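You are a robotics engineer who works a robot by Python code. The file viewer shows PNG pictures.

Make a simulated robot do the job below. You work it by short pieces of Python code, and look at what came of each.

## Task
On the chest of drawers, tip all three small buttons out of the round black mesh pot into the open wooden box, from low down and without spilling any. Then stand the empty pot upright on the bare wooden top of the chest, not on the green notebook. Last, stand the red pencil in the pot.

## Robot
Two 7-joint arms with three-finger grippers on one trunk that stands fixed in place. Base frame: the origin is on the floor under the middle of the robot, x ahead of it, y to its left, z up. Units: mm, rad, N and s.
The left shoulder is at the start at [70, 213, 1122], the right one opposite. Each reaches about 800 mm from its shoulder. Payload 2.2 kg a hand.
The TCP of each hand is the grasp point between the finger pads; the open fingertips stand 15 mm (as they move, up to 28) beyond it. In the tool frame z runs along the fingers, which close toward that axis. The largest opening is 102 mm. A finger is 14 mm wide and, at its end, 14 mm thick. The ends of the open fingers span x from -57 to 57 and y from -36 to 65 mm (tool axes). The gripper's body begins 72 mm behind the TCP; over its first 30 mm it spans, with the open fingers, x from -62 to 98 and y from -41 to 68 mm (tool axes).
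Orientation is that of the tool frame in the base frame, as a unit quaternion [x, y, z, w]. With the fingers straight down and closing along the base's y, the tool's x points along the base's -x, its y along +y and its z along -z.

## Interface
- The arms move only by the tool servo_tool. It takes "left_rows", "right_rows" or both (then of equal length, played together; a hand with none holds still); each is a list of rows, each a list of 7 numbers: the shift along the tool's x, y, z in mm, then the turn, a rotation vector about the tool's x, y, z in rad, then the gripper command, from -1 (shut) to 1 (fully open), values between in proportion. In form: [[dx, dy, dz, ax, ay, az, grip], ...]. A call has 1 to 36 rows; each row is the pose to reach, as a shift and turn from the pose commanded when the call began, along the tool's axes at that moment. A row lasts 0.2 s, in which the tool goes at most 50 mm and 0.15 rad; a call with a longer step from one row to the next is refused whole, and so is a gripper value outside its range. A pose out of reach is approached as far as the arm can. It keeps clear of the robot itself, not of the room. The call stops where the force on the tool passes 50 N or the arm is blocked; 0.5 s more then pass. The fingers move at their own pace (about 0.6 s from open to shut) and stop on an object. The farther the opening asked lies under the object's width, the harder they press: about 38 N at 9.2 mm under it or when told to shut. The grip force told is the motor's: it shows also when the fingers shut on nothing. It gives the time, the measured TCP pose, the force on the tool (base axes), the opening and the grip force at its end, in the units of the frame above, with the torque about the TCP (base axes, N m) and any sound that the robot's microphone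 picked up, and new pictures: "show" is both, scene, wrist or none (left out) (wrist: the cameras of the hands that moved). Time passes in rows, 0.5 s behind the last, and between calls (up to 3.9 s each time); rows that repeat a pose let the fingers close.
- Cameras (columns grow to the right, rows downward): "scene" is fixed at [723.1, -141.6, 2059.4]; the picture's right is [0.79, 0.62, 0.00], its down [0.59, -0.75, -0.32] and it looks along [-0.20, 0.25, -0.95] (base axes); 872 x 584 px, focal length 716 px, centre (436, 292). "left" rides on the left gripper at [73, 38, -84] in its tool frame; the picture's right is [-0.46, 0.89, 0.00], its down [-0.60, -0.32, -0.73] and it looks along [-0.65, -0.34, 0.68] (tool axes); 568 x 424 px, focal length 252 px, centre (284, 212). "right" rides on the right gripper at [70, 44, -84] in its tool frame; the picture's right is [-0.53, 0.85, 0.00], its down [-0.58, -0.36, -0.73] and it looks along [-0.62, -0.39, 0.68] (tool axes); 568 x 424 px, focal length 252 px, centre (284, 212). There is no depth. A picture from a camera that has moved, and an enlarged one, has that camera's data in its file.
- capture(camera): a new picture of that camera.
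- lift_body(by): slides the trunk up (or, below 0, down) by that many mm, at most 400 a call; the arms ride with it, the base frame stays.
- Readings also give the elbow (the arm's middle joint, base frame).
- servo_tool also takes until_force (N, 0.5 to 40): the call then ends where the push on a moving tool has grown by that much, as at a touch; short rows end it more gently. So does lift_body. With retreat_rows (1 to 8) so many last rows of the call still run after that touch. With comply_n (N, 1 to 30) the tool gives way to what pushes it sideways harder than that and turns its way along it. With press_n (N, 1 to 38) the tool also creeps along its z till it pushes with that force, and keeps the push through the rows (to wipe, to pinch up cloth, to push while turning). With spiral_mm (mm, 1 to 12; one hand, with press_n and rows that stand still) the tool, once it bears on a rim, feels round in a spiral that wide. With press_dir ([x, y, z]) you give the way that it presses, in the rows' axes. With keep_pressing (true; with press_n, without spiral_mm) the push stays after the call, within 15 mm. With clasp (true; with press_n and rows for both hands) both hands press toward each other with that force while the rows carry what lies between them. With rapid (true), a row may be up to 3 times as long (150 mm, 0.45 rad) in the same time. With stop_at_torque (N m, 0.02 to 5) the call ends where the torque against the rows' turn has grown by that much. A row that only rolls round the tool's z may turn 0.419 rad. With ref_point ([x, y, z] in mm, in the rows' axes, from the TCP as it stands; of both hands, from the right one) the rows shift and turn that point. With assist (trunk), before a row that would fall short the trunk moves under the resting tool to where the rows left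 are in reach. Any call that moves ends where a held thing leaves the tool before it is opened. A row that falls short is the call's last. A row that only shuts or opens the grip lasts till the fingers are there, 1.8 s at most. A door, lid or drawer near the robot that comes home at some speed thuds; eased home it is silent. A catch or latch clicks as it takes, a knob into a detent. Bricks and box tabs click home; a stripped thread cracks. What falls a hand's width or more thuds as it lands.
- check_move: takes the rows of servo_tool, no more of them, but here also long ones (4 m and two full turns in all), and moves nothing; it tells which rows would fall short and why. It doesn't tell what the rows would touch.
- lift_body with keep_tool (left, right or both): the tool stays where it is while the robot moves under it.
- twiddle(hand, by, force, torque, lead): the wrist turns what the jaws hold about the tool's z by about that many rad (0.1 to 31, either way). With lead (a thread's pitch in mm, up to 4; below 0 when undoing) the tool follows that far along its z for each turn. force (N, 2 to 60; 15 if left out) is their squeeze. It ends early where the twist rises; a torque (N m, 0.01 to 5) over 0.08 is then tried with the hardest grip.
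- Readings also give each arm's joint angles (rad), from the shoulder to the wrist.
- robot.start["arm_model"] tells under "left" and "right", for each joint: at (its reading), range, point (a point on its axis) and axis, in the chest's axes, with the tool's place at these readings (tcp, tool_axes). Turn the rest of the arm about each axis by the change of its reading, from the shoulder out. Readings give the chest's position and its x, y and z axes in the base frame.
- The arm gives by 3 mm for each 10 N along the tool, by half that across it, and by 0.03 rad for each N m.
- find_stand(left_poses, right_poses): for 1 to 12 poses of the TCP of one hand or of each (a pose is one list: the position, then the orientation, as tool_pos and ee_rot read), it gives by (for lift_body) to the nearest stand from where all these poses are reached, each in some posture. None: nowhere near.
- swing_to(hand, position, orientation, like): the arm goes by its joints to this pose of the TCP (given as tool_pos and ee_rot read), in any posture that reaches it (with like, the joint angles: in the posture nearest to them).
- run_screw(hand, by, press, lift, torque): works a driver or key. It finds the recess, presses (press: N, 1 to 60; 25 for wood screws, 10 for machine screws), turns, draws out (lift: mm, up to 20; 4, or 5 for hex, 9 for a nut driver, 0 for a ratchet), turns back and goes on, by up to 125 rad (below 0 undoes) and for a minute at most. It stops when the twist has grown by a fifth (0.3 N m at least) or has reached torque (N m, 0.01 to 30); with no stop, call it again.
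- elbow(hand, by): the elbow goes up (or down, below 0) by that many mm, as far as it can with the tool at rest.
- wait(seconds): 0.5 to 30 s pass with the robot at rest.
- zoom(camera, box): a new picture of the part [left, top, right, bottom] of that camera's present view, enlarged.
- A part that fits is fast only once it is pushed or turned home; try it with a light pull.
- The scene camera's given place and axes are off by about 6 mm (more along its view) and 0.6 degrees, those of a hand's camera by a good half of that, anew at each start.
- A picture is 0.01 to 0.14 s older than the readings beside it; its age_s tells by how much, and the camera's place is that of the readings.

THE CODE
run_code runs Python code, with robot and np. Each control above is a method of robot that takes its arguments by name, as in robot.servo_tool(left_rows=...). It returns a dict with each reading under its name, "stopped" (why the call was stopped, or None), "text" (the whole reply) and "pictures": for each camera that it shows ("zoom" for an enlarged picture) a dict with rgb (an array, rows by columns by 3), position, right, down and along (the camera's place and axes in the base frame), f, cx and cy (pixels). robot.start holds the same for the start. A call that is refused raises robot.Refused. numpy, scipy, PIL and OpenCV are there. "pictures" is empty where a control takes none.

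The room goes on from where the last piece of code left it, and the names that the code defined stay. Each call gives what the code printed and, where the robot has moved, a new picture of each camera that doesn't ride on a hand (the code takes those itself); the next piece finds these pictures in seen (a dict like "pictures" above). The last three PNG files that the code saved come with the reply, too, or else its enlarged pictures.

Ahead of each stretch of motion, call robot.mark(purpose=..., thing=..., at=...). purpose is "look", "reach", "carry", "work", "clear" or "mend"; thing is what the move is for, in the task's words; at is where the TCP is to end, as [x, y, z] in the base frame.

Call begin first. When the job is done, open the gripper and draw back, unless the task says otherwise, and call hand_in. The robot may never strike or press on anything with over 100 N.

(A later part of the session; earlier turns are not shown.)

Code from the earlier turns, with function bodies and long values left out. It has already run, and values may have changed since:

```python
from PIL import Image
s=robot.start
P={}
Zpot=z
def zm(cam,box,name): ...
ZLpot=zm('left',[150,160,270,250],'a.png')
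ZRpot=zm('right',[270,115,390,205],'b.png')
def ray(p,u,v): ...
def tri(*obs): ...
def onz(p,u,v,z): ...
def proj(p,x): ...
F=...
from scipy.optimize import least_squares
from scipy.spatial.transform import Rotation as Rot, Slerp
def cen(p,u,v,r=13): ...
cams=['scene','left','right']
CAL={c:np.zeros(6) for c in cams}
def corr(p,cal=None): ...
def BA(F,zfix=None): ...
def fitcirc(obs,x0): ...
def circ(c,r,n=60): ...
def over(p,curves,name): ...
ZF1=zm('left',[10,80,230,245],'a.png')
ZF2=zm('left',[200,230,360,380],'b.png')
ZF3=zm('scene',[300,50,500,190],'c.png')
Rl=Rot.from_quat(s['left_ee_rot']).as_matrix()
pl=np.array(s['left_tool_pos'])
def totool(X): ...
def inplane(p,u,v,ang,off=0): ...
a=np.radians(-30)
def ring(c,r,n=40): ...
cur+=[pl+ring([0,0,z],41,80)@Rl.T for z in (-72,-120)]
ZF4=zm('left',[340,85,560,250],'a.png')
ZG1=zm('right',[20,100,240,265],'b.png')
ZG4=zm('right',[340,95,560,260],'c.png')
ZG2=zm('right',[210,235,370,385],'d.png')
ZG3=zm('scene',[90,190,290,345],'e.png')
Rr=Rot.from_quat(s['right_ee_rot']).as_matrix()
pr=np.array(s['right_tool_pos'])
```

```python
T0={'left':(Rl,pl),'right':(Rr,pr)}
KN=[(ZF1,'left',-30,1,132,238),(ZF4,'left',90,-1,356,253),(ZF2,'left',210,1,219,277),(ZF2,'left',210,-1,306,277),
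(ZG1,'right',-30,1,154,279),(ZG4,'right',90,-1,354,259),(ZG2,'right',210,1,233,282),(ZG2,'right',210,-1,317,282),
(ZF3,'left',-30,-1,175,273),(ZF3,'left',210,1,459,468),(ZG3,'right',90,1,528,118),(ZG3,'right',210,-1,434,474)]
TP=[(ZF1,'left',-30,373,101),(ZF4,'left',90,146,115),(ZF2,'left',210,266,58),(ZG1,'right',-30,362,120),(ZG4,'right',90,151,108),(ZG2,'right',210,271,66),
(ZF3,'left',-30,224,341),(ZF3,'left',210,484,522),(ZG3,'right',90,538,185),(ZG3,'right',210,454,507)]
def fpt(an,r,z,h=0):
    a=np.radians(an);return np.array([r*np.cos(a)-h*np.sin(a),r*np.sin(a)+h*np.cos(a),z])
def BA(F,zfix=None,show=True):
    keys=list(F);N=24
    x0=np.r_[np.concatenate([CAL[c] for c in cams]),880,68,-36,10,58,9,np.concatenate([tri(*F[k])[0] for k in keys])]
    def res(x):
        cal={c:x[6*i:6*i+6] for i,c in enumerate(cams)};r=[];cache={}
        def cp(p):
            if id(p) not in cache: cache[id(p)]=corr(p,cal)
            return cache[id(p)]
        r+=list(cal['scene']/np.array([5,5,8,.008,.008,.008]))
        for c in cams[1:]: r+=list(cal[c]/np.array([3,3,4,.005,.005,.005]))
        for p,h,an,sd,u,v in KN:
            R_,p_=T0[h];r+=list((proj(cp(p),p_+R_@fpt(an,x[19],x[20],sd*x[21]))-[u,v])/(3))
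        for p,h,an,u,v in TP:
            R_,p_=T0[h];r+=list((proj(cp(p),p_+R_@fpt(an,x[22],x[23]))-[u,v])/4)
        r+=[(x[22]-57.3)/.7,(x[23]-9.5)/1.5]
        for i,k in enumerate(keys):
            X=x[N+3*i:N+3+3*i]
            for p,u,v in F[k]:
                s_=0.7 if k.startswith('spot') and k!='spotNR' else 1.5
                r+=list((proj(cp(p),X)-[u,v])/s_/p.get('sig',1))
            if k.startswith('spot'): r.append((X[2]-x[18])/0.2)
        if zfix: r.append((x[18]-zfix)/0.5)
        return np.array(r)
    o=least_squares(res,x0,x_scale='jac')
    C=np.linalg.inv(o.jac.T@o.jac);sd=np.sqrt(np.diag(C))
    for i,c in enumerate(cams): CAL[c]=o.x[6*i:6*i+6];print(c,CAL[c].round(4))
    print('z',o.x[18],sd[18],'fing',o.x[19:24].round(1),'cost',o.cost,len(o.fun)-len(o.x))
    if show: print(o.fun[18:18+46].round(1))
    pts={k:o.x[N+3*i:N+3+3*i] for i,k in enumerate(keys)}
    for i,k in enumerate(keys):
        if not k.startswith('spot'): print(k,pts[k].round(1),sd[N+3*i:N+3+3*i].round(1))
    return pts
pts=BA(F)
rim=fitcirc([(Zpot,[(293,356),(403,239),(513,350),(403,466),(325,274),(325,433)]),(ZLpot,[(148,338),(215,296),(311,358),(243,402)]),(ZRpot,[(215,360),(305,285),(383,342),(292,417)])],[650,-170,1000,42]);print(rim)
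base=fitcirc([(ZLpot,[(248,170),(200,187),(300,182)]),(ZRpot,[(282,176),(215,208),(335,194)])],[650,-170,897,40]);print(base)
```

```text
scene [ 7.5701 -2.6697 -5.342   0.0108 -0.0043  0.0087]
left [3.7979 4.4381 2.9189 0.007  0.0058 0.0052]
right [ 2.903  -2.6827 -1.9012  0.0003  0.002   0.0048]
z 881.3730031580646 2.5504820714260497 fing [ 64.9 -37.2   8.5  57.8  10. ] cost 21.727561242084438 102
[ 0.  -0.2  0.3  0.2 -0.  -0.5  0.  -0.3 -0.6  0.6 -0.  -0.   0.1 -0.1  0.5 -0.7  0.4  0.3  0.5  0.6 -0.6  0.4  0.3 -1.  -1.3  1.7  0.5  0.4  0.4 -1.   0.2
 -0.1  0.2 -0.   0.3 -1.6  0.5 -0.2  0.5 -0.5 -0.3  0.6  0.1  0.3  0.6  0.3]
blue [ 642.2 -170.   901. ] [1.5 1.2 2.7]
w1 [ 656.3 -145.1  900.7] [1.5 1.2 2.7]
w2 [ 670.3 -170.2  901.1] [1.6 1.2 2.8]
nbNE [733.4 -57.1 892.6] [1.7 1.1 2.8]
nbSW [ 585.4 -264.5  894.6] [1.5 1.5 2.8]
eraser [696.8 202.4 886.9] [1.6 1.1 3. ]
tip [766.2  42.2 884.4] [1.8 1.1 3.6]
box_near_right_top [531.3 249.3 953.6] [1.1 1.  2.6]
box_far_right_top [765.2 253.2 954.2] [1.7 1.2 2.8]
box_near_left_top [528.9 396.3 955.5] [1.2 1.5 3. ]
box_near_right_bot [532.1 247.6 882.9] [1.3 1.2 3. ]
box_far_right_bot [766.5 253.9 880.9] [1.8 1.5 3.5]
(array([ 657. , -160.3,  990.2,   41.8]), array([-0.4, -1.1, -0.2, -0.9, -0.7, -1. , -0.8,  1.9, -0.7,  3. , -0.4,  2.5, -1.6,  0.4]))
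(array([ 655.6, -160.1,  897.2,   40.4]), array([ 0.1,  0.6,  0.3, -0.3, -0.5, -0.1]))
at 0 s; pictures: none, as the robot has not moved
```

```python
AM=s['arm_model'];state=dict(s)
def fk(h,q,chest=None):
    m=AM[h];R=np.eye(3);t=np.zeros(3);PP=[];AA=[]
    for i in range(7):
        a=np.array(m['axis'][i]);a=a/np.linalg.norm(a);p=np.array(m['point'][i])
        PP.append(R@p+t);AA.append(R@a)
        Ri=Rot.from_rotvec(a*(q[i]-m['at'][i])).as_matrix()
        t=t+R@(p-Ri@p);R=R@Ri
    c=np.array(state['chest position'] if chest is None else chest)
    return R@np.array(m['tcp'])+t+c,R@np.array(m['tool_axes']).T,np.array(PP)+c,np.array(AA)
def ori(head,pitch,roll=0):
    h,p=np.radians([head,pitch])
    z=np.array([np.cos(h)*np.cos(p),np.sin(h)*np.cos(p),-np.sin(p)]);x=np.array([-np.sin(h),np.cos(h),0])
    return np.stack([x,np.cross(z,x),z],1)@Rot.from_rotvec([0,0,np.radians(roll)]).as_matrix()
def cur(h): return np.array(state[h+'_tool_pos'],float),Rot.from_quat(state[h+'_ee_rot']).as_matrix()
def rows_of(h,poses,ref=None):
    p0,R0=ref or cur(h)
    return [[*map(float,R0.T@(np.array(p)-p0)),*map(float,Rot.from_matrix(R0.T@R).as_rotvec()),float(g)] for p,R,g in poses]
def chk(h,poses):
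    try: r=robot.check_move(**{h+'_rows':rows_of(h,poses)});print(r['text']);return r
    except robot.Refused as e: print('REF',e)
def handpts(w):
    # spheres (x,y,z,r) in tool frame
    r=w/2+7;L=[]
    rk=r+7.5;zk=-72+np.sqrt(max(48**2-(rk-32)**2,0));zt=zk+52
    for an in (-30,90,210):
        for z in np.linspace(zk+7,zt-7,6): L.append([*fpt(an,r,z),7])
        L.append([*fpt(an,rk,zk),10])
        for t in np.linspace(0,1,6): L.append([*fpt(an,32+(rk-32)*t,-72+(zk+72)*t),8])
    for z in (-77,-95,-115,-135,-160):
        for an in range(0,360,20): L.append([*fpt(an,37,z),5])
    for z in (-80,-100,-120):
        for hh in (-12,12): L.append([*fpt(150,60,z,hh),4])
    L.append([76,44,-92,24]);L.append([0,0,-214,58])
    return np.array(L)
def potpts(hg=48,gp=20,zc=0):
    # pot points in tool frame, for grasp pitch gp and pinch height hg
    a=np.array([0,np.cos(np.radians(gp)),-np.sin(np.radians(gp))]);b=np.cross([1,0,0],a);c=np.array([0,-26.7,zc])
    t=np.linspace(0,2*np.pi,36,endpoint=False)
    return np.concatenate([c+a*(z-hg)+41.5*(np.outer(np.cos(t),[1,0,0])+np.outer(np.sin(t),b)) for z in np.linspace(0,100,8)]),a,c+a*(100-hg)
BC=np.array([646.5,324.5]);BA_=np.radians(1.0)
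def boxdist(X):
    d=X[:,:2]-BC;u=d@[np.cos(BA_),np.sin(BA_)];v=d@[-np.sin(BA_),np.cos(BA_)];z=X[:,2];out=[]
    for c,hs in [((114,0,918),(3,74,37)),((-114,0,918),(3,74,37)),((0,71,918),(117,3,37)),((0,-71,918),(117,3,37)),((0,0,885),(117,74,4))]:
        q=np.abs(np.stack([u,v,z],1)-c)-hs;out.append(np.linalg.norm(np.maximum(q,0),axis=1)+np.minimum(q.max(1),0))
    return np.min(out,0)
HP=handpts(93);PPt,PA,PM=potpts()
def pourpose(lip,head,pitch,roll):
    R=ori(head,pitch,roll);a=R@PA;dn=np.array([0,0,-1.])+a*a[2];dn/=np.linalg.norm(dn)
    p=np.array(lip)-R@PM-39*dn
    return p,R
def report(p,R,h='right'):
    a=R@PA;W=p-214*R[:,2];sh=np.array([70,-213 if h=='right' else 213,0])+state['chest position']
    return dict(p=p.round(0).tolist(),tilt=round(np.degrees(np.arccos(a[2]))),az=round(np.degrees(np.arctan2(a[1],a[0]))),hand=round((boxdist(p+HP[:,:3]@R.T)-HP[:,3]).min()),pot=round(boxdist(p+PPt@R.T).min()),reach=round(np.linalg.norm(W-sh)))
for head in (40,55):
  for pitch in (20,30,40):
    for roll in (100,130,160):
        print(head,pitch,roll,report(*pourpose([660,315,935],head,pitch,roll)))
print('shelf',tri((corr(P['left']),140,74),(corr(P['right']),208,57)))
```

```text
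40 20 100 {'p': [660.0, 342.0, 972.0], 'tilt': 92, 'az': -72, 'hand': -3, 'pot': -2, 'reach': 614}
40 20 130 {'p': [667.0, 324.0, 977.0], 'tilt': 117, 'az': -86, 'hand': -7, 'pot': 16, 'reach': 606}
40 20 160 {'p': [663.0, 310.0, 976.0], 'tilt': 135, 'az': -113, 'hand': -6, 'pot': 17, 'reach': 594}
40 30 100 {'p': [659.0, 344.0, 968.0], 'tilt': 88, 'az': -72, 'hand': 5, 'pot': -2, 'reach': 627}
40 30 130 {'p': [666.0, 329.0, 975.0], 'tilt': 111, 'az': -90, 'hand': -4, 'pot': 8, 'reach': 622}
40 30 160 {'p': [665.0, 317.0, 976.0], 'tilt': 126, 'az': -116, 'hand': -3, 'pot': 22, 'reach': 612}
40 40 100 {'p': [657.0, 346.0, 965.0], 'tilt': 85, 'az': -72, 'hand': 18, 'pot': -3, 'reach': 647}
40 40 130 {'p': [666.0, 333.0, 972.0], 'tilt': 104, 'az': -92, 'hand': 2, 'pot': 0, 'reach': 645}
40 40 160 {'p': [667.0, 323.0, 974.0], 'tilt': 117, 'az': -119, 'hand': 0, 'pot': 19, 'reach': 638}
55 20 100 {'p': [653.0, 341.0, 972.0], 'tilt': 92, 'az': -57, 'hand': -3, 'pot': -3, 'reach': 613}
55 20 130 {'p': [664.0, 326.0, 977.0], 'tilt': 117, 'az': -71, 'hand': -5, 'pot': 17, 'reach': 611}
55 20 160 {'p': [664.0, 311.0, 976.0], 'tilt': 135, 'az': -98, 'hand': -10, 'pot': 23, 'reach': 603}
55 30 100 {'p': [651.0, 343.0, 968.0], 'tilt': 88, 'az': -57, 'hand': -3, 'pot': -3, 'reach': 625}
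55 30 130 {'p': [663.0, 330.0, 975.0], 'tilt': 111, 'az': -75, 'hand': -3, 'pot': 8, 'reach': 625}
55 30 160 {'p': [664.0, 318.0, 976.0], 'tilt': 126, 'az': -101, 'hand': -8, 'pot': 28, 'reach': 619}
55 40 100 {'p': [649.0, 344.0, 965.0], 'tilt': 85, 'az': -57, 'hand': 11, 'pot': -3, 'reach': 643}
55 40 130 {'p': [661.0, 334.0, 972.0], 'tilt': 104, 'az': -77, 'hand': 2, 'pot': -2, 'reach': 646}
55 40 160 {'p': [665.0, 324.0, 974.0], 'tilt': 117, 'az': -104, 'hand': -6, 'pot': 17, 'reach': 643}
shelf (array([ 383. , -532.6,   89.6]), [3.5, 3.5])
at 0 s; pictures: none, as the robot has not moved
```

```python
def ik(h,p,R,q0,wq=0.02,chest=None,elb=None):
    lo,hi=np.array(AM[h]['range']).T
    def res(q):
        pp,RR,PP,_=fk(h,q,chest)
        r=np.r_[(pp-p)/5,Rot.from_matrix(RR@R.T).as_rotvec()*60,wq*(q-q0)]
        return r if elb is None else np.r_[r,(PP[3][2]-elb)/100]
    o=least_squares(res,np.clip(q0,lo+1e-3,hi-1e-3),bounds=(lo,hi))
    return o.x,np.linalg.norm(o.fun[:6])
qL=np.array(s['left_joint angles'])
GP=15;HG=48
PPt,PA,PM=potpts(HG,GP)
POT=np.array([656.5,-160,894.])
def grasp_pose(c,head):
    R=ori(head,GP);return np.array(c)+[0,0,HG]-R@[0,-26.7,0],R
pg,Rg=grasp_pose(POT,-30)
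rng=np.random.default_rng(0);lo,hi=np.array(AM['left']['range']).T
def allsol(p,R,elbs=(1000,1100,1200)):
    for e in elbs:
        S=[]
        for k in range(14):
            q,er=ik('left',p,R,rng.uniform(lo,hi),0.001,elb=e)
            if er<.1 and not any(np.abs(q-x).max()<.2 for x in S): S.append(q);print(e,q.round(2),fk('left',q)[2][3].round(0))
print(pg);allsol(pg,Rg)
print('pour');allsol(*pourpose([690,310,935],0,15,150))
for head in (-60,-40,-20,0,15):
  for pitch in (12,20):
    best=None
    for lx in range(600,721,15):
      for ly in range(300,351,10):
        rr=[report(*pourpose([lx,ly,932],head,pitch,ro),'left') for ro in (120,140,160)]
        sc=min(min(r['hand'],r['pot']) for r in rr)
        if max(r['reach'] for r in rr)<560 and (best is None or sc>best[0]): best=(sc,lx,ly,rr[0],rr[2])
    print(head,pitch,best)
```

```text
[ 662.48464128 -163.45523425  967.79021956]
1000 [ 1.12 -0.01 -1.25  1.24  0.04 -0.73 -0.53] [ 346.  182. 1000.]
1100 [ 1.52 -0.   -1.86  1.24  0.12 -0.7   0.13] [ 372.  184. 1100.]
1200 [ 1.93 -0.31 -2.57  1.24  0.14 -0.62  1.03] [ 344.  107. 1199.]
pour
1000 [ 0.83 -0.4   0.81  1.68  0.11 -1.07  1.16] [294. 114. 943.]
1000 [ 0.79  0.86 -0.75  1.68  0.21 -0.73  3.  ] [237. 428. 988.]
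1000 [ 1.02  0.96 -1.1   1.68  0.16 -0.7  -3.  ] [ 242.  446. 1031.]
1100 [ 0.79  0.86 -0.76  1.68  0.22 -0.73  3.  ] [237. 428. 988.]
1100 [ 0.83 -0.4   0.81  1.68  0.11 -1.07  1.16] [294. 114. 943.]
1100 [ 1.48  1.   -1.74  1.68  0.05 -0.67 -2.57] [ 256.  452. 1100.]
1200 [ 2.02  0.77 -2.57  1.68 -0.14 -0.69 -1.86] [ 286.  412. 1199.]
1200 [-1.12  2.38  0.57  1.68 -0.14 -0.69 -1.85] [ 286.  411. 1200.]
-60 12 (-5, 600, 320, {'p': [609.0, 315.0, 976.0], 'tilt': 115, 'az': -173, 'hand': -3, 'pot': 23, 'reach': 528}, {'p': [586.0, 321.0, 972.0], 'tilt': 147, 'az': 157, 'hand': -5, 'pot': 10, 'reach': 514})
-60 20 (-4, 600, 300, {'p': [612.0, 295.0, 975.0], 'tilt': 111, 'az': -176, 'hand': -1, 'pot': 5, 'reach': 515}, {'p': [591.0, 301.0, 973.0], 'tilt': 140, 'az': 151, 'hand': -4, 'pot': 14, 'reach': 501})
-40 12 (-4, 645, 300, {'p': [656.0, 298.0, 976.0], 'tilt': 115, 'az': -153, 'hand': -4, 'pot': 4, 'reach': 489}, {'p': [631.0, 297.0, 972.0], 'tilt': 147, 'az': 177, 'hand': -2, 'pot': 4, 'reach': 468})
-40 20 (-2, 630, 300, {'p': [643.0, 299.0, 975.0], 'tilt': 111, 'az': -156, 'hand': 0, 'pot': 4, 'reach': 476}, {'p': [621.0, 298.0, 973.0], 'tilt': 140, 'az': 171, 'hand': -2, 'pot': 8, 'reach': 457})
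-20 12 (-3, 660, 310, {'p': [671.0, 312.0, 976.0], 'tilt': 115, 'az': -133, 'hand': 3, 'pot': 17, 'reach': 449}, {'p': [648.0, 302.0, 972.0], 'tilt': 147, 'az': -163, 'hand': -3, 'pot': 4, 'reach': 427})
-20 20 (5, 675, 310, {'p': [687.0, 314.0, 975.0], 'tilt': 111, 'az': -136, 'hand': 5, 'pot': 15, 'reach': 466}, {'p': [667.0, 305.0, 973.0], 'tilt': 140, 'az': -169, 'hand': 11, 'pot': 7, 'reach': 445})
0 12 (5, 690, 320, {'p': [699.0, 325.0, 976.0], 'tilt': 115, 'az': -113, 'hand': 5, 'pot': 11, 'reach': 446}, {'p': [682.0, 309.0, 972.0], 'tilt': 147, 'az': -143, 'hand': 7, 'pot': 8, 'reach': 426})
0 20 (3, 690, 320, {'p': [700.0, 328.0, 975.0], 'tilt': 111, 'az': -116, 'hand': 3, 'pot': 6, 'reach': 450}, {'p': [685.0, 313.0, 973.0], 'tilt': 140, 'az': -149, 'hand': 16, 'pot': 12, 'reach': 431})
15 12 (3, 690, 330, {'p': [698.0, 338.0, 976.0], 'tilt': 115, 'az': -98, 'hand': 3, 'pot': 5, 'reach': 442}, {'p': [685.0, 317.0, 972.0], 'tilt': 147, 'az': -128, 'hand': 10, 'pot': 15, 'reach': 428})
15 20 (1, 675, 320, {'p': [683.0, 330.0, 975.0], 'tilt': 111, 'az': -101, 'hand': 2, 'pot': 6, 'reach': 430}, {'p': [672.0, 312.0, 973.0], 'tilt': 140, 'az': -134, 'hand': 5, 'pot': 11, 'reach': 416})
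at 0 s; pictures: none, as the robot has not moved
```

```python
ZC=-2
def grasp_pose(c,head):
    R=ori(head,GP);return np.array(c)+[0,0,HG]-R@[0,-26.7,ZC],R
pg,Rg=grasp_pose(POT,-30)
pre=pg-95*Rg[:,2]
qpre,e=ik('left',pre,Rg,np.array([1.7,0.1,-2.0,1.6,0.1,-0.8,0.3]),0.001,elb=1140);print(pre,qpre.round(2),e)
for t in np.linspace(0,1,9):
    p,R,PP,_=fk('left',qL+(qpre-qL)*t);print(p.round(0),R[:,2].round(2),PP[3].round(0),PP[5].round(0))
chk('left',[(*fk('left',qL+(qpre-qL)*t)[:2],1) for t in np.linspace(0.05,1,20)]+[(pg,Rg,1),(pg+[0,0,90],Rg,1),(np.array([690,300,1050]),ori(0,15,30),1),(*pourpose([690,320,950],0,15,100),1),(*pourpose([690,320,940],0,15,160),1)]);
```

```text
[ 584.68862503 -118.53968333  991.86039076] [ 1.66  0.2  -1.92  1.77  0.12 -0.98  0.24] 9.785110243814334e-09
[ 391.  208. 1291.] [-0.  0. -1.] [ 191.  346. 1366.] [ 391.  207. 1504.]
[ 443.  119. 1244.] [ 0.05 -0.25 -0.97] [ 225.  334. 1353.] [ 432.  172. 1450.]
[ 478.   31. 1207.] [ 0.08 -0.5  -0.86] [ 257.  322. 1334.] [ 461.  139. 1390.]
[ 502.  -46. 1181.] [ 0.11 -0.72 -0.69] [ 287.  310. 1311.] [ 479.  107. 1328.]
[ 525. -104. 1160.] [ 0.18 -0.85 -0.49] [ 313.  297. 1283.] [ 486.   78. 1264.]
[ 549. -141. 1137.] [ 0.32 -0.9  -0.31] [ 335.  285. 1251.] [ 480.   51. 1202.]
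[ 572. -154. 1103.] [ 0.5  -0.84 -0.2 ] [ 352.  272. 1216.] [ 465.   26. 1144.]
[ 587. -145. 1053.] [ 0.69 -0.7  -0.18] [ 365.  259. 1179.] [ 439.    4. 1092.]
[ 585. -119.  992.] [ 0.84 -0.48 -0.26] [ 371.  246. 1140.] [ 406.  -15. 1047.]
left hand would fall short: row 17 (row 17: the arm is stretched; short by 17.0 mm and 4.59 rad; another posture of the arm reaches the last pose; with assist the robot looks for a place from which the rows are in reach)
at 0 s; pictures: scene
```

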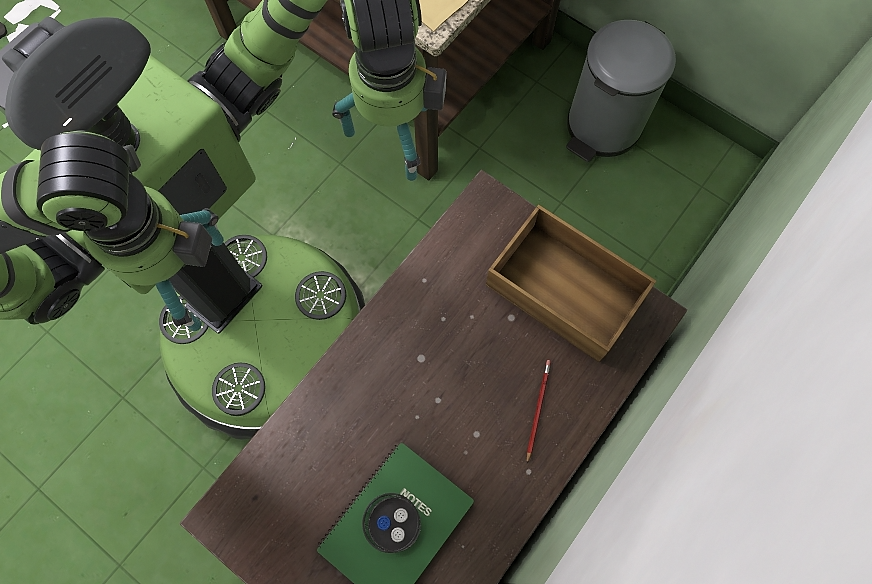

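```python
pre=pg-110*Rg[:,2]
qpre,e=ik('left',pre,Rg,qpre,0.001,elb=1150)
def upd(r):
    for k,v in r.items():
        if k not in('pictures',): state[k]=v
    print(r['text']);return r
def cap(c,name=None):
    p=robot.capture(camera=c)['pictures'][c];p['cam']=c
    if name: Image.fromarray(p['rgb']).save(name)
    return p
def zm(cam,box,name):
    z=robot.zoom(camera=cam,box=box)['pictures']['zoom'];z['cam']=cam
    Image.fromarray(z['rgb']).save(name); return z
robot.mark(purpose='reach',thing='round black mesh pot',at=pg.round(1).tolist())
r=upd(robot.swing_to(hand='left',position=pre.tolist(),orientation=Rot.from_matrix(Rg).as_quat().tolist(),like=qpre.tolist()))
L1=cap('left','a.png');R1=cap('right','b.png')
```

```text
clock: 4.3
left_tool_pos: [572.2, -111.2, 995.6]
left_ee_rot: [0.688, 0.396, 0.304, 0.526]
left_wrist_force: [0.5, 0.0, 0.0]
left_ft_torque: [-0.04, 0.01, 0.01]
left_width: 100.2
left_grasp_force: 0.0
left_joint angles: [1.681, 0.225, -1.925, 1.834, 0.119, -1.012, 0.248]
left_elbow: [369.5, 253.4, 1142.0]
right_tool_pos: [336.0, -95.6, 1340.1]
right_ee_rot: [0.001, 1.0, 0.002, 0.0]
right_wrist_force: [0.6, -0.4, 1.5]
right_ft_torque: [0.04, 0.02, 0.04]
right_width: 99.8
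right_grasp_force: 0.1
right_joint angles: [2.909, 0.218, -2.203, 1.138, -0.349, 2.009, -2.375]
right_elbow: [154.3, -257.5, 1410.5]
trunk travel left (down, up): [-660.0, 280.0]
chest position: [0.8, -0.4, 1122.2]
chest axes: [[1.0, 0.0, 0.0], [0.0, 1.0, 0.0], [0.0, 0.0, 1.0]]
at 4 s; pictures: scene, a.png, b.png
```

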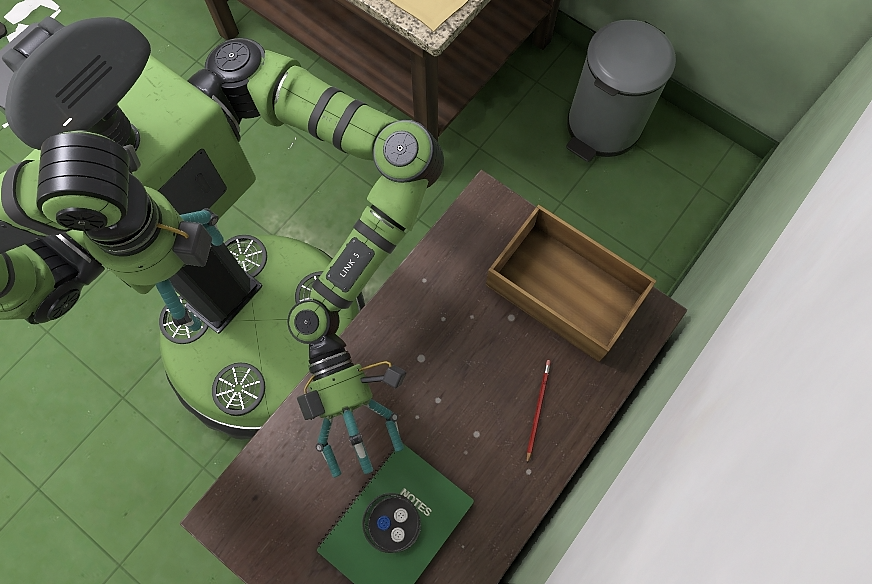

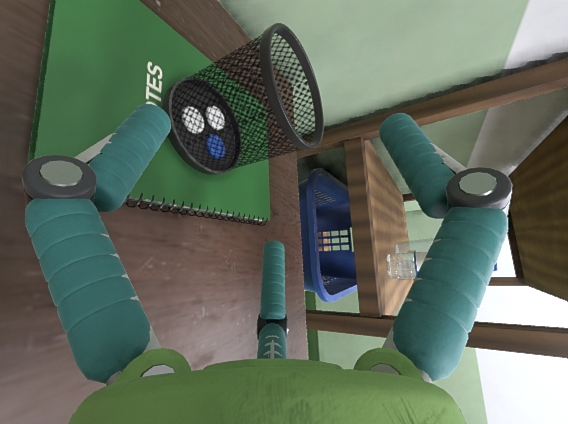

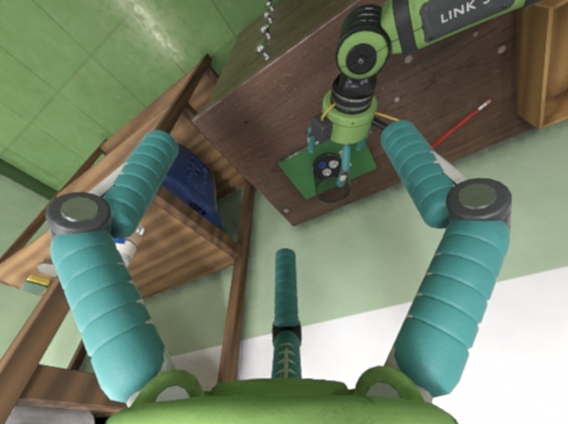

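```python
Z2L=zm('left',[130,10,370,190],'a.png');Z2S=zm('scene',[270,350,490,570],'b.png');Z2R=zm('right',[270,100,410,210],'c.png')
```

```text
at 4 s; pictures: a.png, b.png, c.png
```

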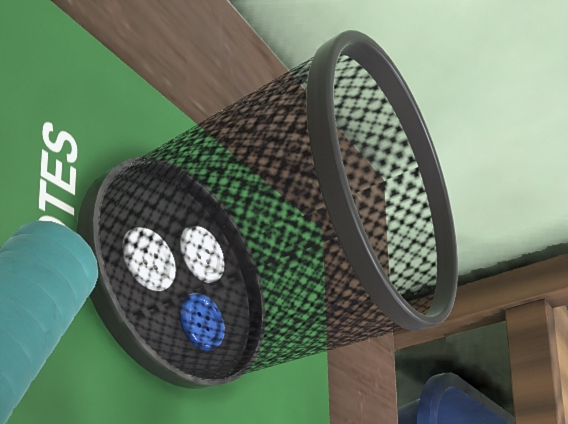

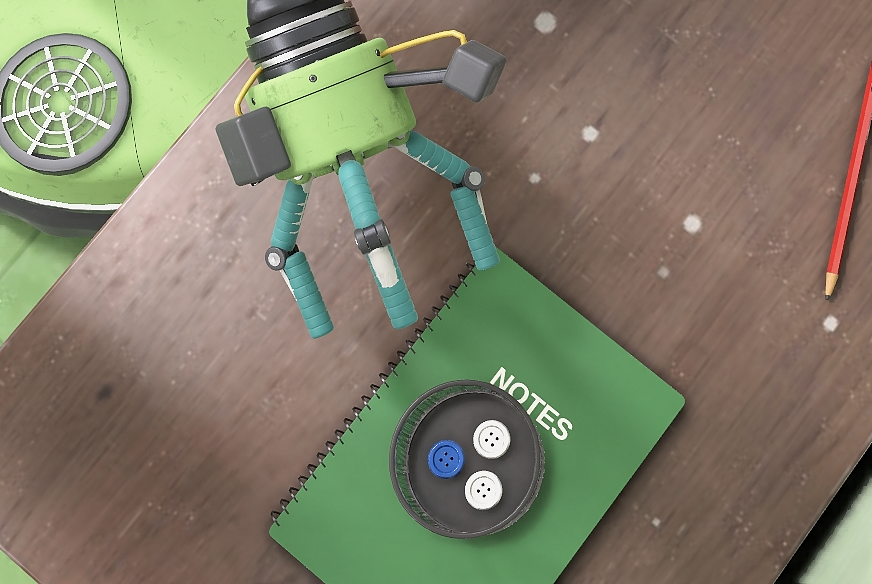

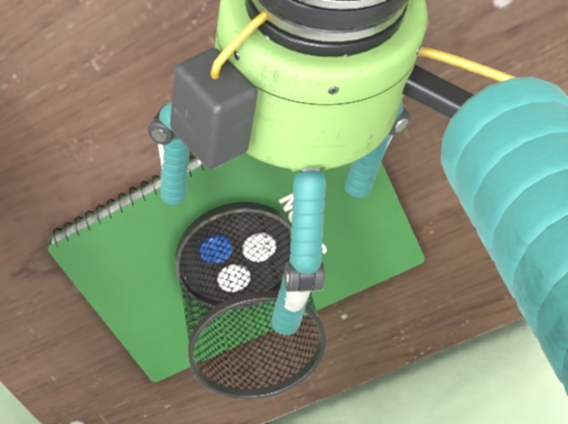

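```python
p1,R1_=cur('left');T0['l2']=(R1_,p1)
KN+=[(Z2S,'l2',210,-1,274,258),(Z2S,'l2',-30,1,475,178),(Z2R,'l2',210,-1,159,132),(Z2R,'l2',-30,1,402,124)]*3
F['w1'].append((Z2L,150,259));F['w2'].append((Z2L,202,254));F['blue'].append((Z2L,203,322));F['nbSW'].append((L1,270,220))
pts=BA(F,show=False)
rim=fitcirc([(Zpot,[(293,356),(403,239),(513,350),(403,466),(325,274),(325,433)]),(ZLpot,[(243,402)]),(ZRpot,[(292,417)]),(Z2L,[(352,30),(400,78),(438,160),(458,260),(440,322)])],[650,-170,1000,42]);print(rim)
base=fitcirc([(ZLpot,[(248,170),(200,187),(300,182)]),(ZRpot,[(282,176),(215,208),(335,194)]),(Z2L,[(80,215),(95,180),(110,330),(150,375),(190,388)])],[650,-170,897,40]);print(base)
# wall tangents
c=rim[0][:2]
for uv in [(160,150),(230,106),(305,62),(260,369),(330,349),(392,330)]:
    o,d=ray(corr(Z2L),*uv);n=np.array([-d[1],d[0]]);n/=np.linalg.norm(n);print(uv,round((o[:2]-c)@n,1))
for p,n in [(Z2L,'a.png'),(Z2S,'b.png')]:
    over(p,[circ(rim[0][:3],rim[0][3]),circ(base[0][:3],base[0][3])]+[p1+np.array([fpt(an,57.1,z) for z in range(-30,140,5)])@R1_.T for an in (-30,210)],n)
```

```text
scene [ 6.2097 -2.8878 -5.6317  0.0109 -0.0022  0.0063]
left [3.4565 4.1443 3.144  0.0069 0.009  0.006 ]
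right [ 2.6467 -3.0017 -1.5687 -0.      0.0045  0.0053]
z 880.7277621152903 1.056937638735641 fing [ 64.9 -36.8   8.5  57.7  10.3] cost 25.321640503413903 134
blue [ 643.5 -168.9  899.9] [0.7 0.8 1. ]
w1 [ 657.6 -144.   899.8] [0.8 0.7 1. ]
w2 [ 671.8 -169.   899.5] [0.8 0.8 1. ]
nbNE [734.7 -55.8 891.9] [0.9 0.7 1.3]
nbSW [ 587.  -263.6  893. ] [0.8 0.9 1.2]
eraser [697.6 204.  886.6] [1.  0.8 1.9]
tip [767.4  43.8 883.8] [1.  0.8 2.7]
box_near_right_top [531.8 250.6 953.4] [0.9 0.8 1.7]
box_far_right_top [765.9 254.8 954.3] [1.1 0.9 1.7]
box_near_left_top [529.2 397.5 955.5] [1.  1.1 2.3]
box_near_right_bot [532.6 249.  882.6] [1.  0.9 2. ]
box_far_right_bot [767.3 255.6 880.9] [1.2 1.1 2.4]
(array([ 658.1, -160.1,  990.2,   40.9]), array([-0.2,  0.3,  1.3, -0.6,  0.1, -0.9,  2. ,  0.4, -0.9, -2.1, -0.1,  1.1, -0.4]))
(array([ 656.5, -159. ,  896.2,   40. ]), array([ 0.3,  0.6,  0.7, -0.4, -0.4,  0.1, -0.6,  0.3, -0.8,  0.6, -0.3]))
(160, 150) 37.9
(230, 106) 38.6
(305, 62) 38.6
(260, 369) -39.4
(330, 349) -39.3
(392, 330) -38.8
at 4 s; pictures: a.png, b.png
```

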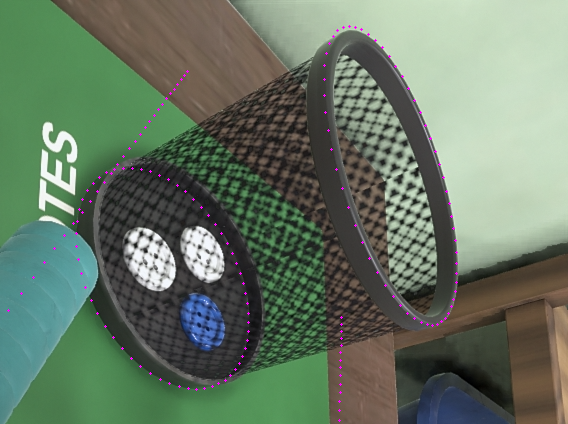

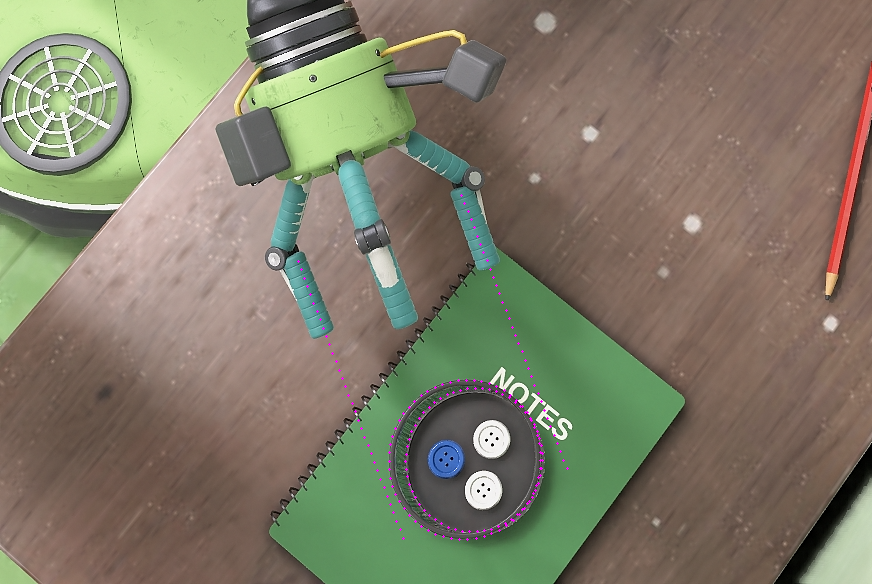

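```python
POT=np.array([657.6,-159.3,893.]);ZT=880.8
pg,Rg=grasp_pose(POT,-30)
def ease(n):
    t=np.arange(1,n+1)/n;return t*t*(3-2*t)
def line(p0,R0,p1,R1,n,g0,g1=None,e=True):
    g1=g0 if g1 is None else g1
    sl=Slerp([0,1],Rot.from_matrix([R0,R1]))
    return [(p0+(p1-p0)*t,sl(t).as_matrix(),g0+(g1-g0)*t) for t in (ease(n) if e else np.arange(1,n+1)/n)]
def go(poses,**kw):
    return upd(robot.servo_tool(left_rows=rows_of('left',poses),**kw))
def upd(r):
    for k,v in r.items():
        if k!='pictures': state[k]=v
    print('\n'.join(l for l in r['text'].split('\n') if not l.startswith(('right_','chest axes','trunk tr'))));return r
r=go(line(*cur('left'),pg,Rg,9,1))
L2=cap('left','a.png');Z3S=zm('scene',[310,430,470,580],'b.png')
```

```text
clock: 6.7
left_tool_pos: [665.2, -164.0, 965.9]
left_ee_rot: [0.688, 0.396, 0.304, 0.526]
left_wrist_force: [-0.1, -0.4, 0.5]
left_ft_torque: [-0.01, 0.0, -0.01]
left_width: 100.2
left_grasp_force: 0.0
left_joint angles: [1.567, -0.031, -1.932, 1.211, 0.126, -0.67, 0.215]
left_elbow: [372.1, 177.8, 1111.5]
left joints allow a turn about the tool's z of: [4.014, -3.142]
chest position: [-0.6, 0.1, 1121.0]
at 7 s; pictures: scene, a.png, b.png
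```

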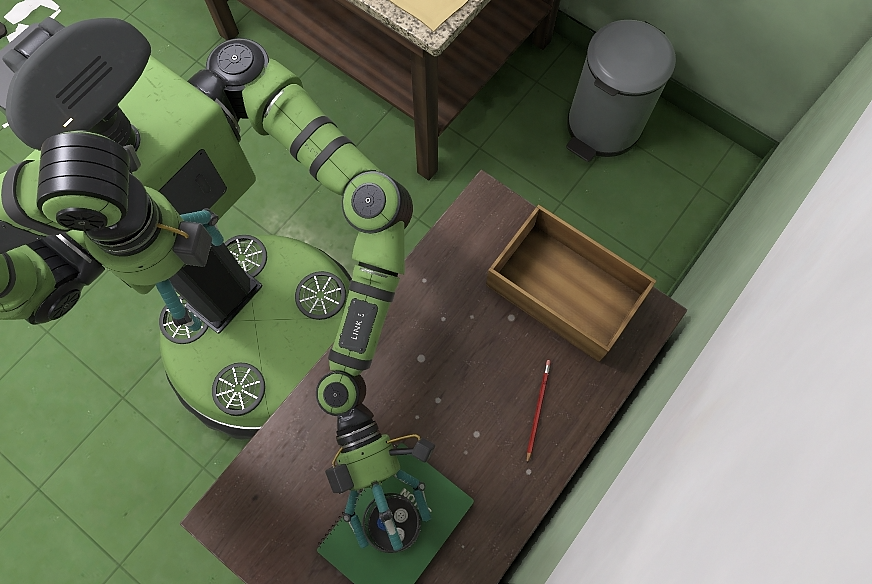

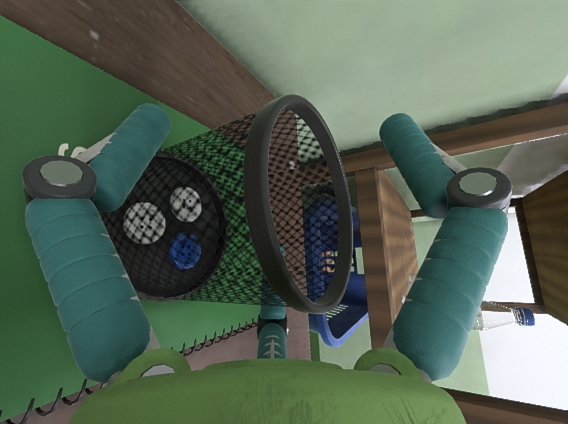

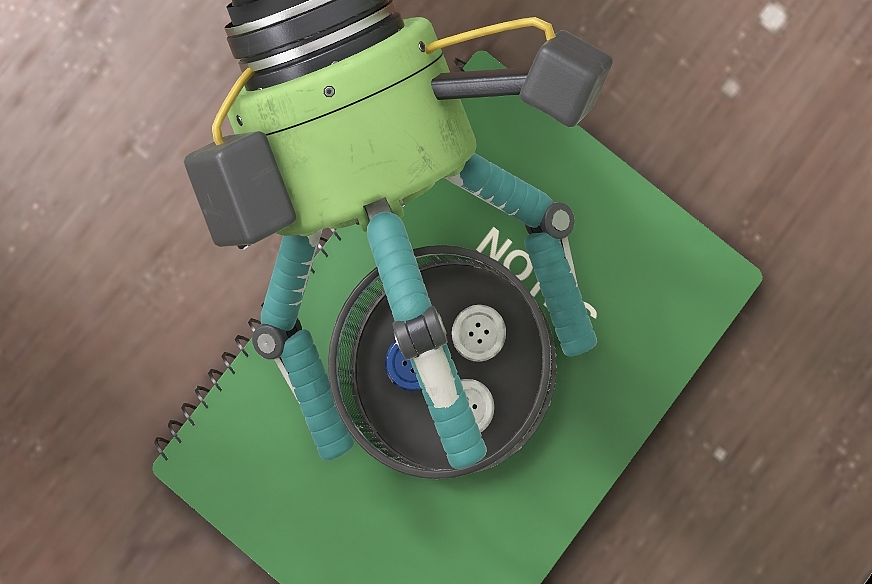

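```python
GH=0.69
r=upd(robot.servo_tool(left_rows=[[0,0,0,0,0,0,0.84],[0,0,0,0,0,0,GH]]))
L3=cap('left','a.png');Z4S=zm('scene',[310,430,470,580],'b.png')
```

```text
clock: 12.2
left_tool_pos: [665.1, -163.9, 965.7]
left_ee_rot: [0.688, 0.396, 0.304, 0.526]
left_wrist_force: [0.1, -0.2, -0.7]
left_mean force: [-0.03, 0.06, 0.18]
left_ft_torque: [0.0, -0.03, 0.01]
left_width: 90.5
left_grasp_force: 22.5
left_joint angles: [1.567, -0.031, -1.932, 1.213, 0.124, -0.67, 0.215]
left_elbow: [372.1, 177.8, 1111.5]
left joints allow a turn about the tool's z of: [4.014, -3.142]
chest position: [-0.6, 0.1, 1121.0]
at 13 s; pictures: scene, a.png, b.png
```

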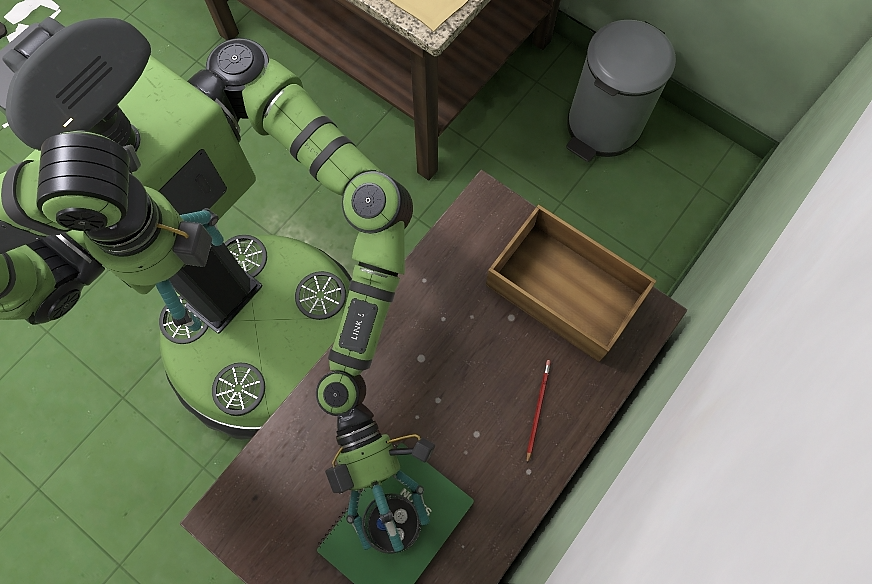

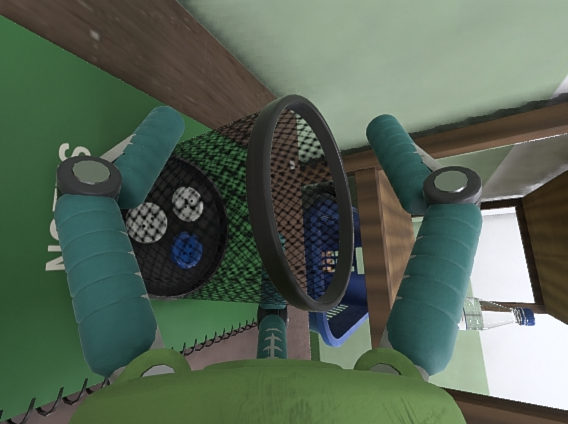

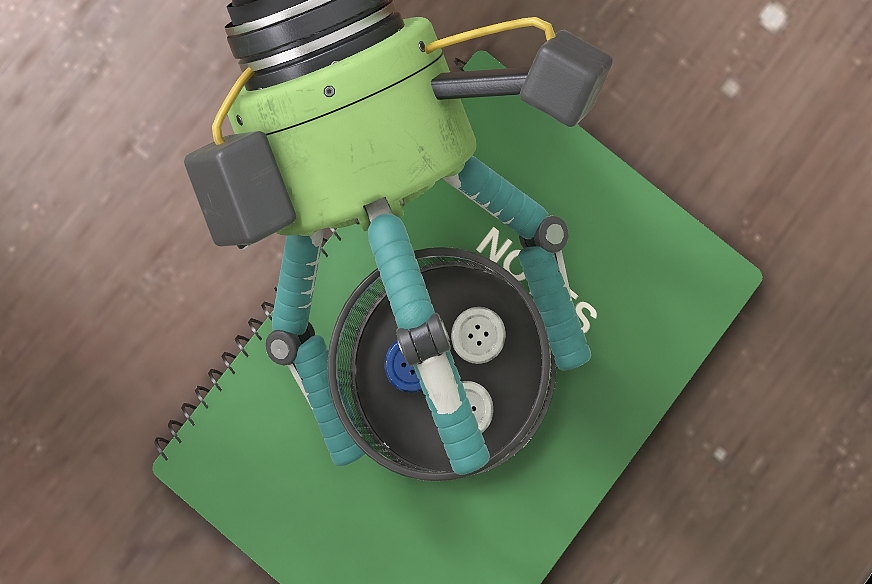

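```python
BC=np.array([647.5,326.1]);HP=handpts(91);PPt,PA,PM=potpts(HG,GP,-1)
for head,pitch in [(0,15),(-8,15),(-8,20),(-15,20),(-8,25)]:
  print(head,pitch)
  for ro in (80,95,110,125,140,160):
    best=None
    for lx in range(660,711,10):
      for ly in range(300,331,5):
        for lz in range(925,1000,3):
            rr=report(*pourpose([lx,ly,lz],head,pitch,ro),'left')
            if min(rr['hand'],rr['pot'])>=10:
                sc=lz-0.1*ly-0.01*min(rr['hand'],rr['pot'])
                if best is None or sc<best[0]: best=(sc,lx,ly,lz,rr)
                break
    print('  ',ro,best[1:])
```

```text
0 15
   80 (660, 330, 988, {'p': [675.0, 362.0, 1018.0], 'tilt': 77, 'az': -102, 'hand': 11, 'pot': 14, 'reach': 428})
   95 (670, 320, 967, {'p': [684.0, 343.0, 1004.0], 'tilt': 91, 'az': -106, 'hand': 10, 'pot': 11, 'reach': 433})
   110 (670, 315, 946, {'p': [683.0, 328.0, 988.0], 'tilt': 105, 'az': -110, 'hand': 11, 'pot': 10, 'reach': 430})
   125 (680, 325, 943, {'p': [689.0, 328.0, 987.0], 'tilt': 118, 'az': -116, 'hand': 10, 'pot': 22, 'reach': 436})
   140 (680, 325, 925, {'p': [684.0, 320.0, 968.0], 'tilt': 130, 'az': -125, 'hand': 10, 'pot': 18, 'reach': 433})
   160 (690, 325, 931, {'p': [684.0, 315.0, 971.0], 'tilt': 144, 'az': -146, 'hand': 10, 'pot': 12, 'reach': 431})
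-8 15
   80 (660, 325, 988, {'p': [679.0, 355.0, 1018.0], 'tilt': 77, 'az': -110, 'hand': 11, 'pot': 11, 'reach': 442})
   95 (660, 315, 967, {'p': [677.0, 336.0, 1004.0], 'tilt': 91, 'az': -114, 'hand': 11, 'pot': 11, 'reach': 435})
   110 (670, 310, 946, {'p': [684.0, 321.0, 988.0], 'tilt': 105, 'az': -118, 'hand': 11, 'pot': 14, 'reach': 439})
   125 (680, 320, 943, {'p': [690.0, 322.0, 987.0], 'tilt': 118, 'az': -124, 'hand': 11, 'pot': 26, 'reach': 445})
   140 (690, 320, 925, {'p': [693.0, 314.0, 968.0], 'tilt': 130, 'az': -133, 'hand': 11, 'pot': 13, 'reach': 449})
   160 (690, 320, 937, {'p': [682.0, 311.0, 977.0], 'tilt': 144, 'az': -154, 'hand': 10, 'pot': 11, 'reach': 436})
-8 20
   80 (660, 330, 988, {'p': [678.0, 360.0, 1017.0], 'tilt': 76, 'az': -109, 'hand': 11, 'pot': 11, 'reach': 447})
   95 (660, 320, 970, {'p': [678.0, 342.0, 1006.0], 'tilt': 89, 'az': -114, 'hand': 10, 'pot': 12, 'reach': 440})
   110 (660, 310, 946, {'p': [675.0, 322.0, 987.0], 'tilt': 103, 'az': -119, 'hand': 11, 'pot': 11, 'reach': 433})
   125 (690, 320, 940, {'p': [701.0, 323.0, 983.0], 'tilt': 116, 'az': -127, 'hand': 10, 'pot': 22, 'reach': 458})
   140 (680, 320, 925, {'p': [684.0, 316.0, 968.0], 'tilt': 127, 'az': -137, 'hand': 11, 'pot': 14, 'reach': 443})
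   160 (710, 330, 931, {'p': [705.0, 323.0, 972.0], 'tilt': 140, 'az': -157, 'hand': 10, 'pot': 20, 'reach': 464})
-15 20
   80 (660, 330, 988, {'p': [682.0, 358.0, 1017.0], 'tilt': 76, 'az': -116, 'hand': 11, 'pot': 10, 'reach': 463})
   95 (660, 300, 967, {'p': [680.0, 319.0, 1003.0], 'tilt': 89, 'az': -121, 'hand': 22, 'pot': 11, 'reach': 448})
   110 (660, 310, 949, {'p': [676.0, 320.0, 990.0], 'tilt': 103, 'az': -126, 'hand': 11, 'pot': 15, 'reach': 446})
   125 (660, 320, 943, {'p': [671.0, 322.0, 986.0], 'tilt': 116, 'az': -134, 'hand': 11, 'pot': 26, 'reach': 442})
   140 (690, 320, 925, {'p': [694.0, 315.0, 968.0], 'tilt': 127, 'az': -144, 'hand': 10, 'pot': 13, 'reach': 464})
   160 (710, 320, 931, {'p': [704.0, 314.0, 972.0], 'tilt': 140, 'az': -164, 'hand': 10, 'pot': 13, 'reach': 472})
-8 25
   80 (660, 330, 988, {'p': [678.0, 361.0, 1016.0], 'tilt': 75, 'az': -108, 'hand': 11, 'pot': 10, 'reach': 452})
   95 (660, 325, 970, {'p': [678.0, 347.0, 1005.0], 'tilt': 88, 'az': -114, 'hand': 10, 'pot': 10, 'reach': 447})
   110 (660, 310, 949, {'p': [676.0, 323.0, 988.0], 'tilt': 101, 'az': -120, 'hand': 13, 'pot': 11, 'reach': 438})
   125 (660, 315, 937, {'p': [672.0, 320.0, 979.0], 'tilt': 113, 'az': -129, 'hand': 11, 'pot': 18, 'reach': 434})
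   140 (680, 320, 925, {'p': [686.0, 318.0, 968.0], 'tilt': 124, 'az': -139, 'hand': 12, 'pot': 15, 'reach': 449})
   160 (700, 330, 925, {'p': [697.0, 325.0, 966.0], 'tilt': 135, 'az': -160, 'hand': 10, 'pot': 19, 'reach': 462})
at 13 s; pictures: none, as the robot has not moved
```

```python
from scipy.interpolate import PchipInterpolator, CubicSpline
def spl(W,n,g,ts=None,e=True):
    W=np.array(W,float)
    if ts is None:
        d=np.linalg.norm(np.diff(W[:,:3],axis=0),axis=1)+3*np.linalg.norm(np.diff(W[:,3:6],axis=0),axis=1);ts=np.r_[0,np.cumsum(d)]
    ts=np.array(ts,float)/ts[-1];f=PchipInterpolator(ts,W)
    u=np.arange(1,n+1)/n
    if e: u=0.75*ease(n)+0.25*u
    return [(w[:3],ori(*w[3:6]),g if len(w)<7 else w[6]) for w in f(u)]
def clear(poses,pot=True):
    a=[(boxdist(p+HP[:,:3]@R.T)-HP[:,3]).min() for p,R,g in poses];b=[boxdist(p+PPt@R.T).min() for p,R,g in poses]
    pp=[cur('left')+(0,)]+poses
    print('hand',np.round(a),'\npot',np.round(b) if pot else '','\nstep',max(np.linalg.norm(x[0]-y[0]) for x,y in zip(pp[1:],pp[2:])),max(Rot.from_matrix(x[1].T@y[1]).magnitude() for x,y in zip(pp[1:],pp[2:])))
p0,_=cur('left')
carry=spl([[*p0,-30,15,0],[664,-159,1003,-30,15,0],[665,-80,1045,-26,15,0],[678,200,1066,-12,17,8],[684,330,1050,-8,20,50]],24,GH)
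pourW=[[684,330,1050,-8,20,50],[684,338,1020,-8,20,80],[684,332,1005,-8,20,95],[685,322,989,-8,20,110],[688,319,985,-8,20,125],[688,315,976,-8,20,140],[690,314,975,-8,20,152]]
pour=spl(pourW,24,GH)
clear(carry);clear(pour)
chk('left',carry[1::2]+pour);
```

```text
hand [265. 267. 268. 261. 248. 231. 214. 196. 177. 157. 128. 106.  92.  84.  82.  85.  69.  57.  51.  51.  55.  60.  65.  69.] 
pot [370. 368. 363. 349. 324. 295. 267. 235. 200. 163. 126.  92.  63.  46.  43.  38.  30.  24.  36.  53.  52.  44.  38.  34.] 
step 37.7805981128836 0.10080685557232473
hand [70. 67. 62. 56. 50. 43. 37. 31. 25. 20. 17. 15. 13. 13. 10.  9. 10. 11. 13. 16. 18. 20. 22. 22.] 
pot [31. 28. 24. 20. 16. 12. 10.  9.  9. 10. 10. 11. 10. 12. 16. 22. 26. 22. 19. 16. 15. 14. 13. 13.] 
step 7.621411741887082 0.11035497491779563
every row is in reach
at 15 s; pictures: scene
```

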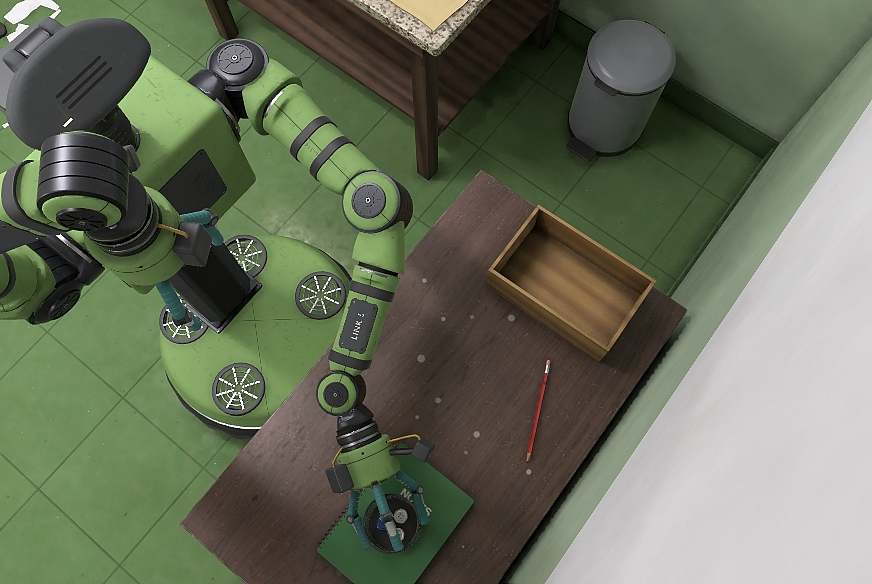

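```python
robot.mark(purpose='carry',thing='round black mesh pot with the buttons',at=[684,330,1050])
r=go(carry)
L4=cap('left','a.png');Z5S=zm('scene',[460,170,700,370],'b.png')
p,R=cur('left');over(Z5S,[p+PPt[-36:]@R.T,p+PPt[:36]@R.T],'b.png')
def boxcurve(z=954.5):
    c=[(-117,-74),(117,-74),(117,74),(-117,74),(-117,-74)];M=np.array([[np.cos(BA_),-np.sin(BA_)],[np.sin(BA_),np.cos(BA_)]])
    return np.array([[*(BC+M@(np.array(a)*(1-t)+np.array(b)*t)),z] for a,b in zip(c,c[1:]) for t in np.linspace(0,1,25)])
over(L4,[boxcurve()],'a.png')
```

```text
clock: 19.9
left_tool_pos: [683.0, 330.3, 1048.0]
left_ee_rot: [0.785, 0.228, 0.525, 0.235]
left_wrist_force: [0.0, -0.3, -0.8]
left_ft_torque: [-0.03, 0.0, -0.02]
left_width: 90.5
left_grasp_force: 22.6
left_joint angles: [2.03, 1.042, -2.213, 1.642, 0.534, -0.358, -1.08]
left_elbow: [230.5, 461.6, 1181.8]
left joints allow a turn about the tool's z of: [2.443, -6.283]
chest position: [0.3, 0.1, 1122.3]
at 20 s; pictures: scene, b.png, a.png
```

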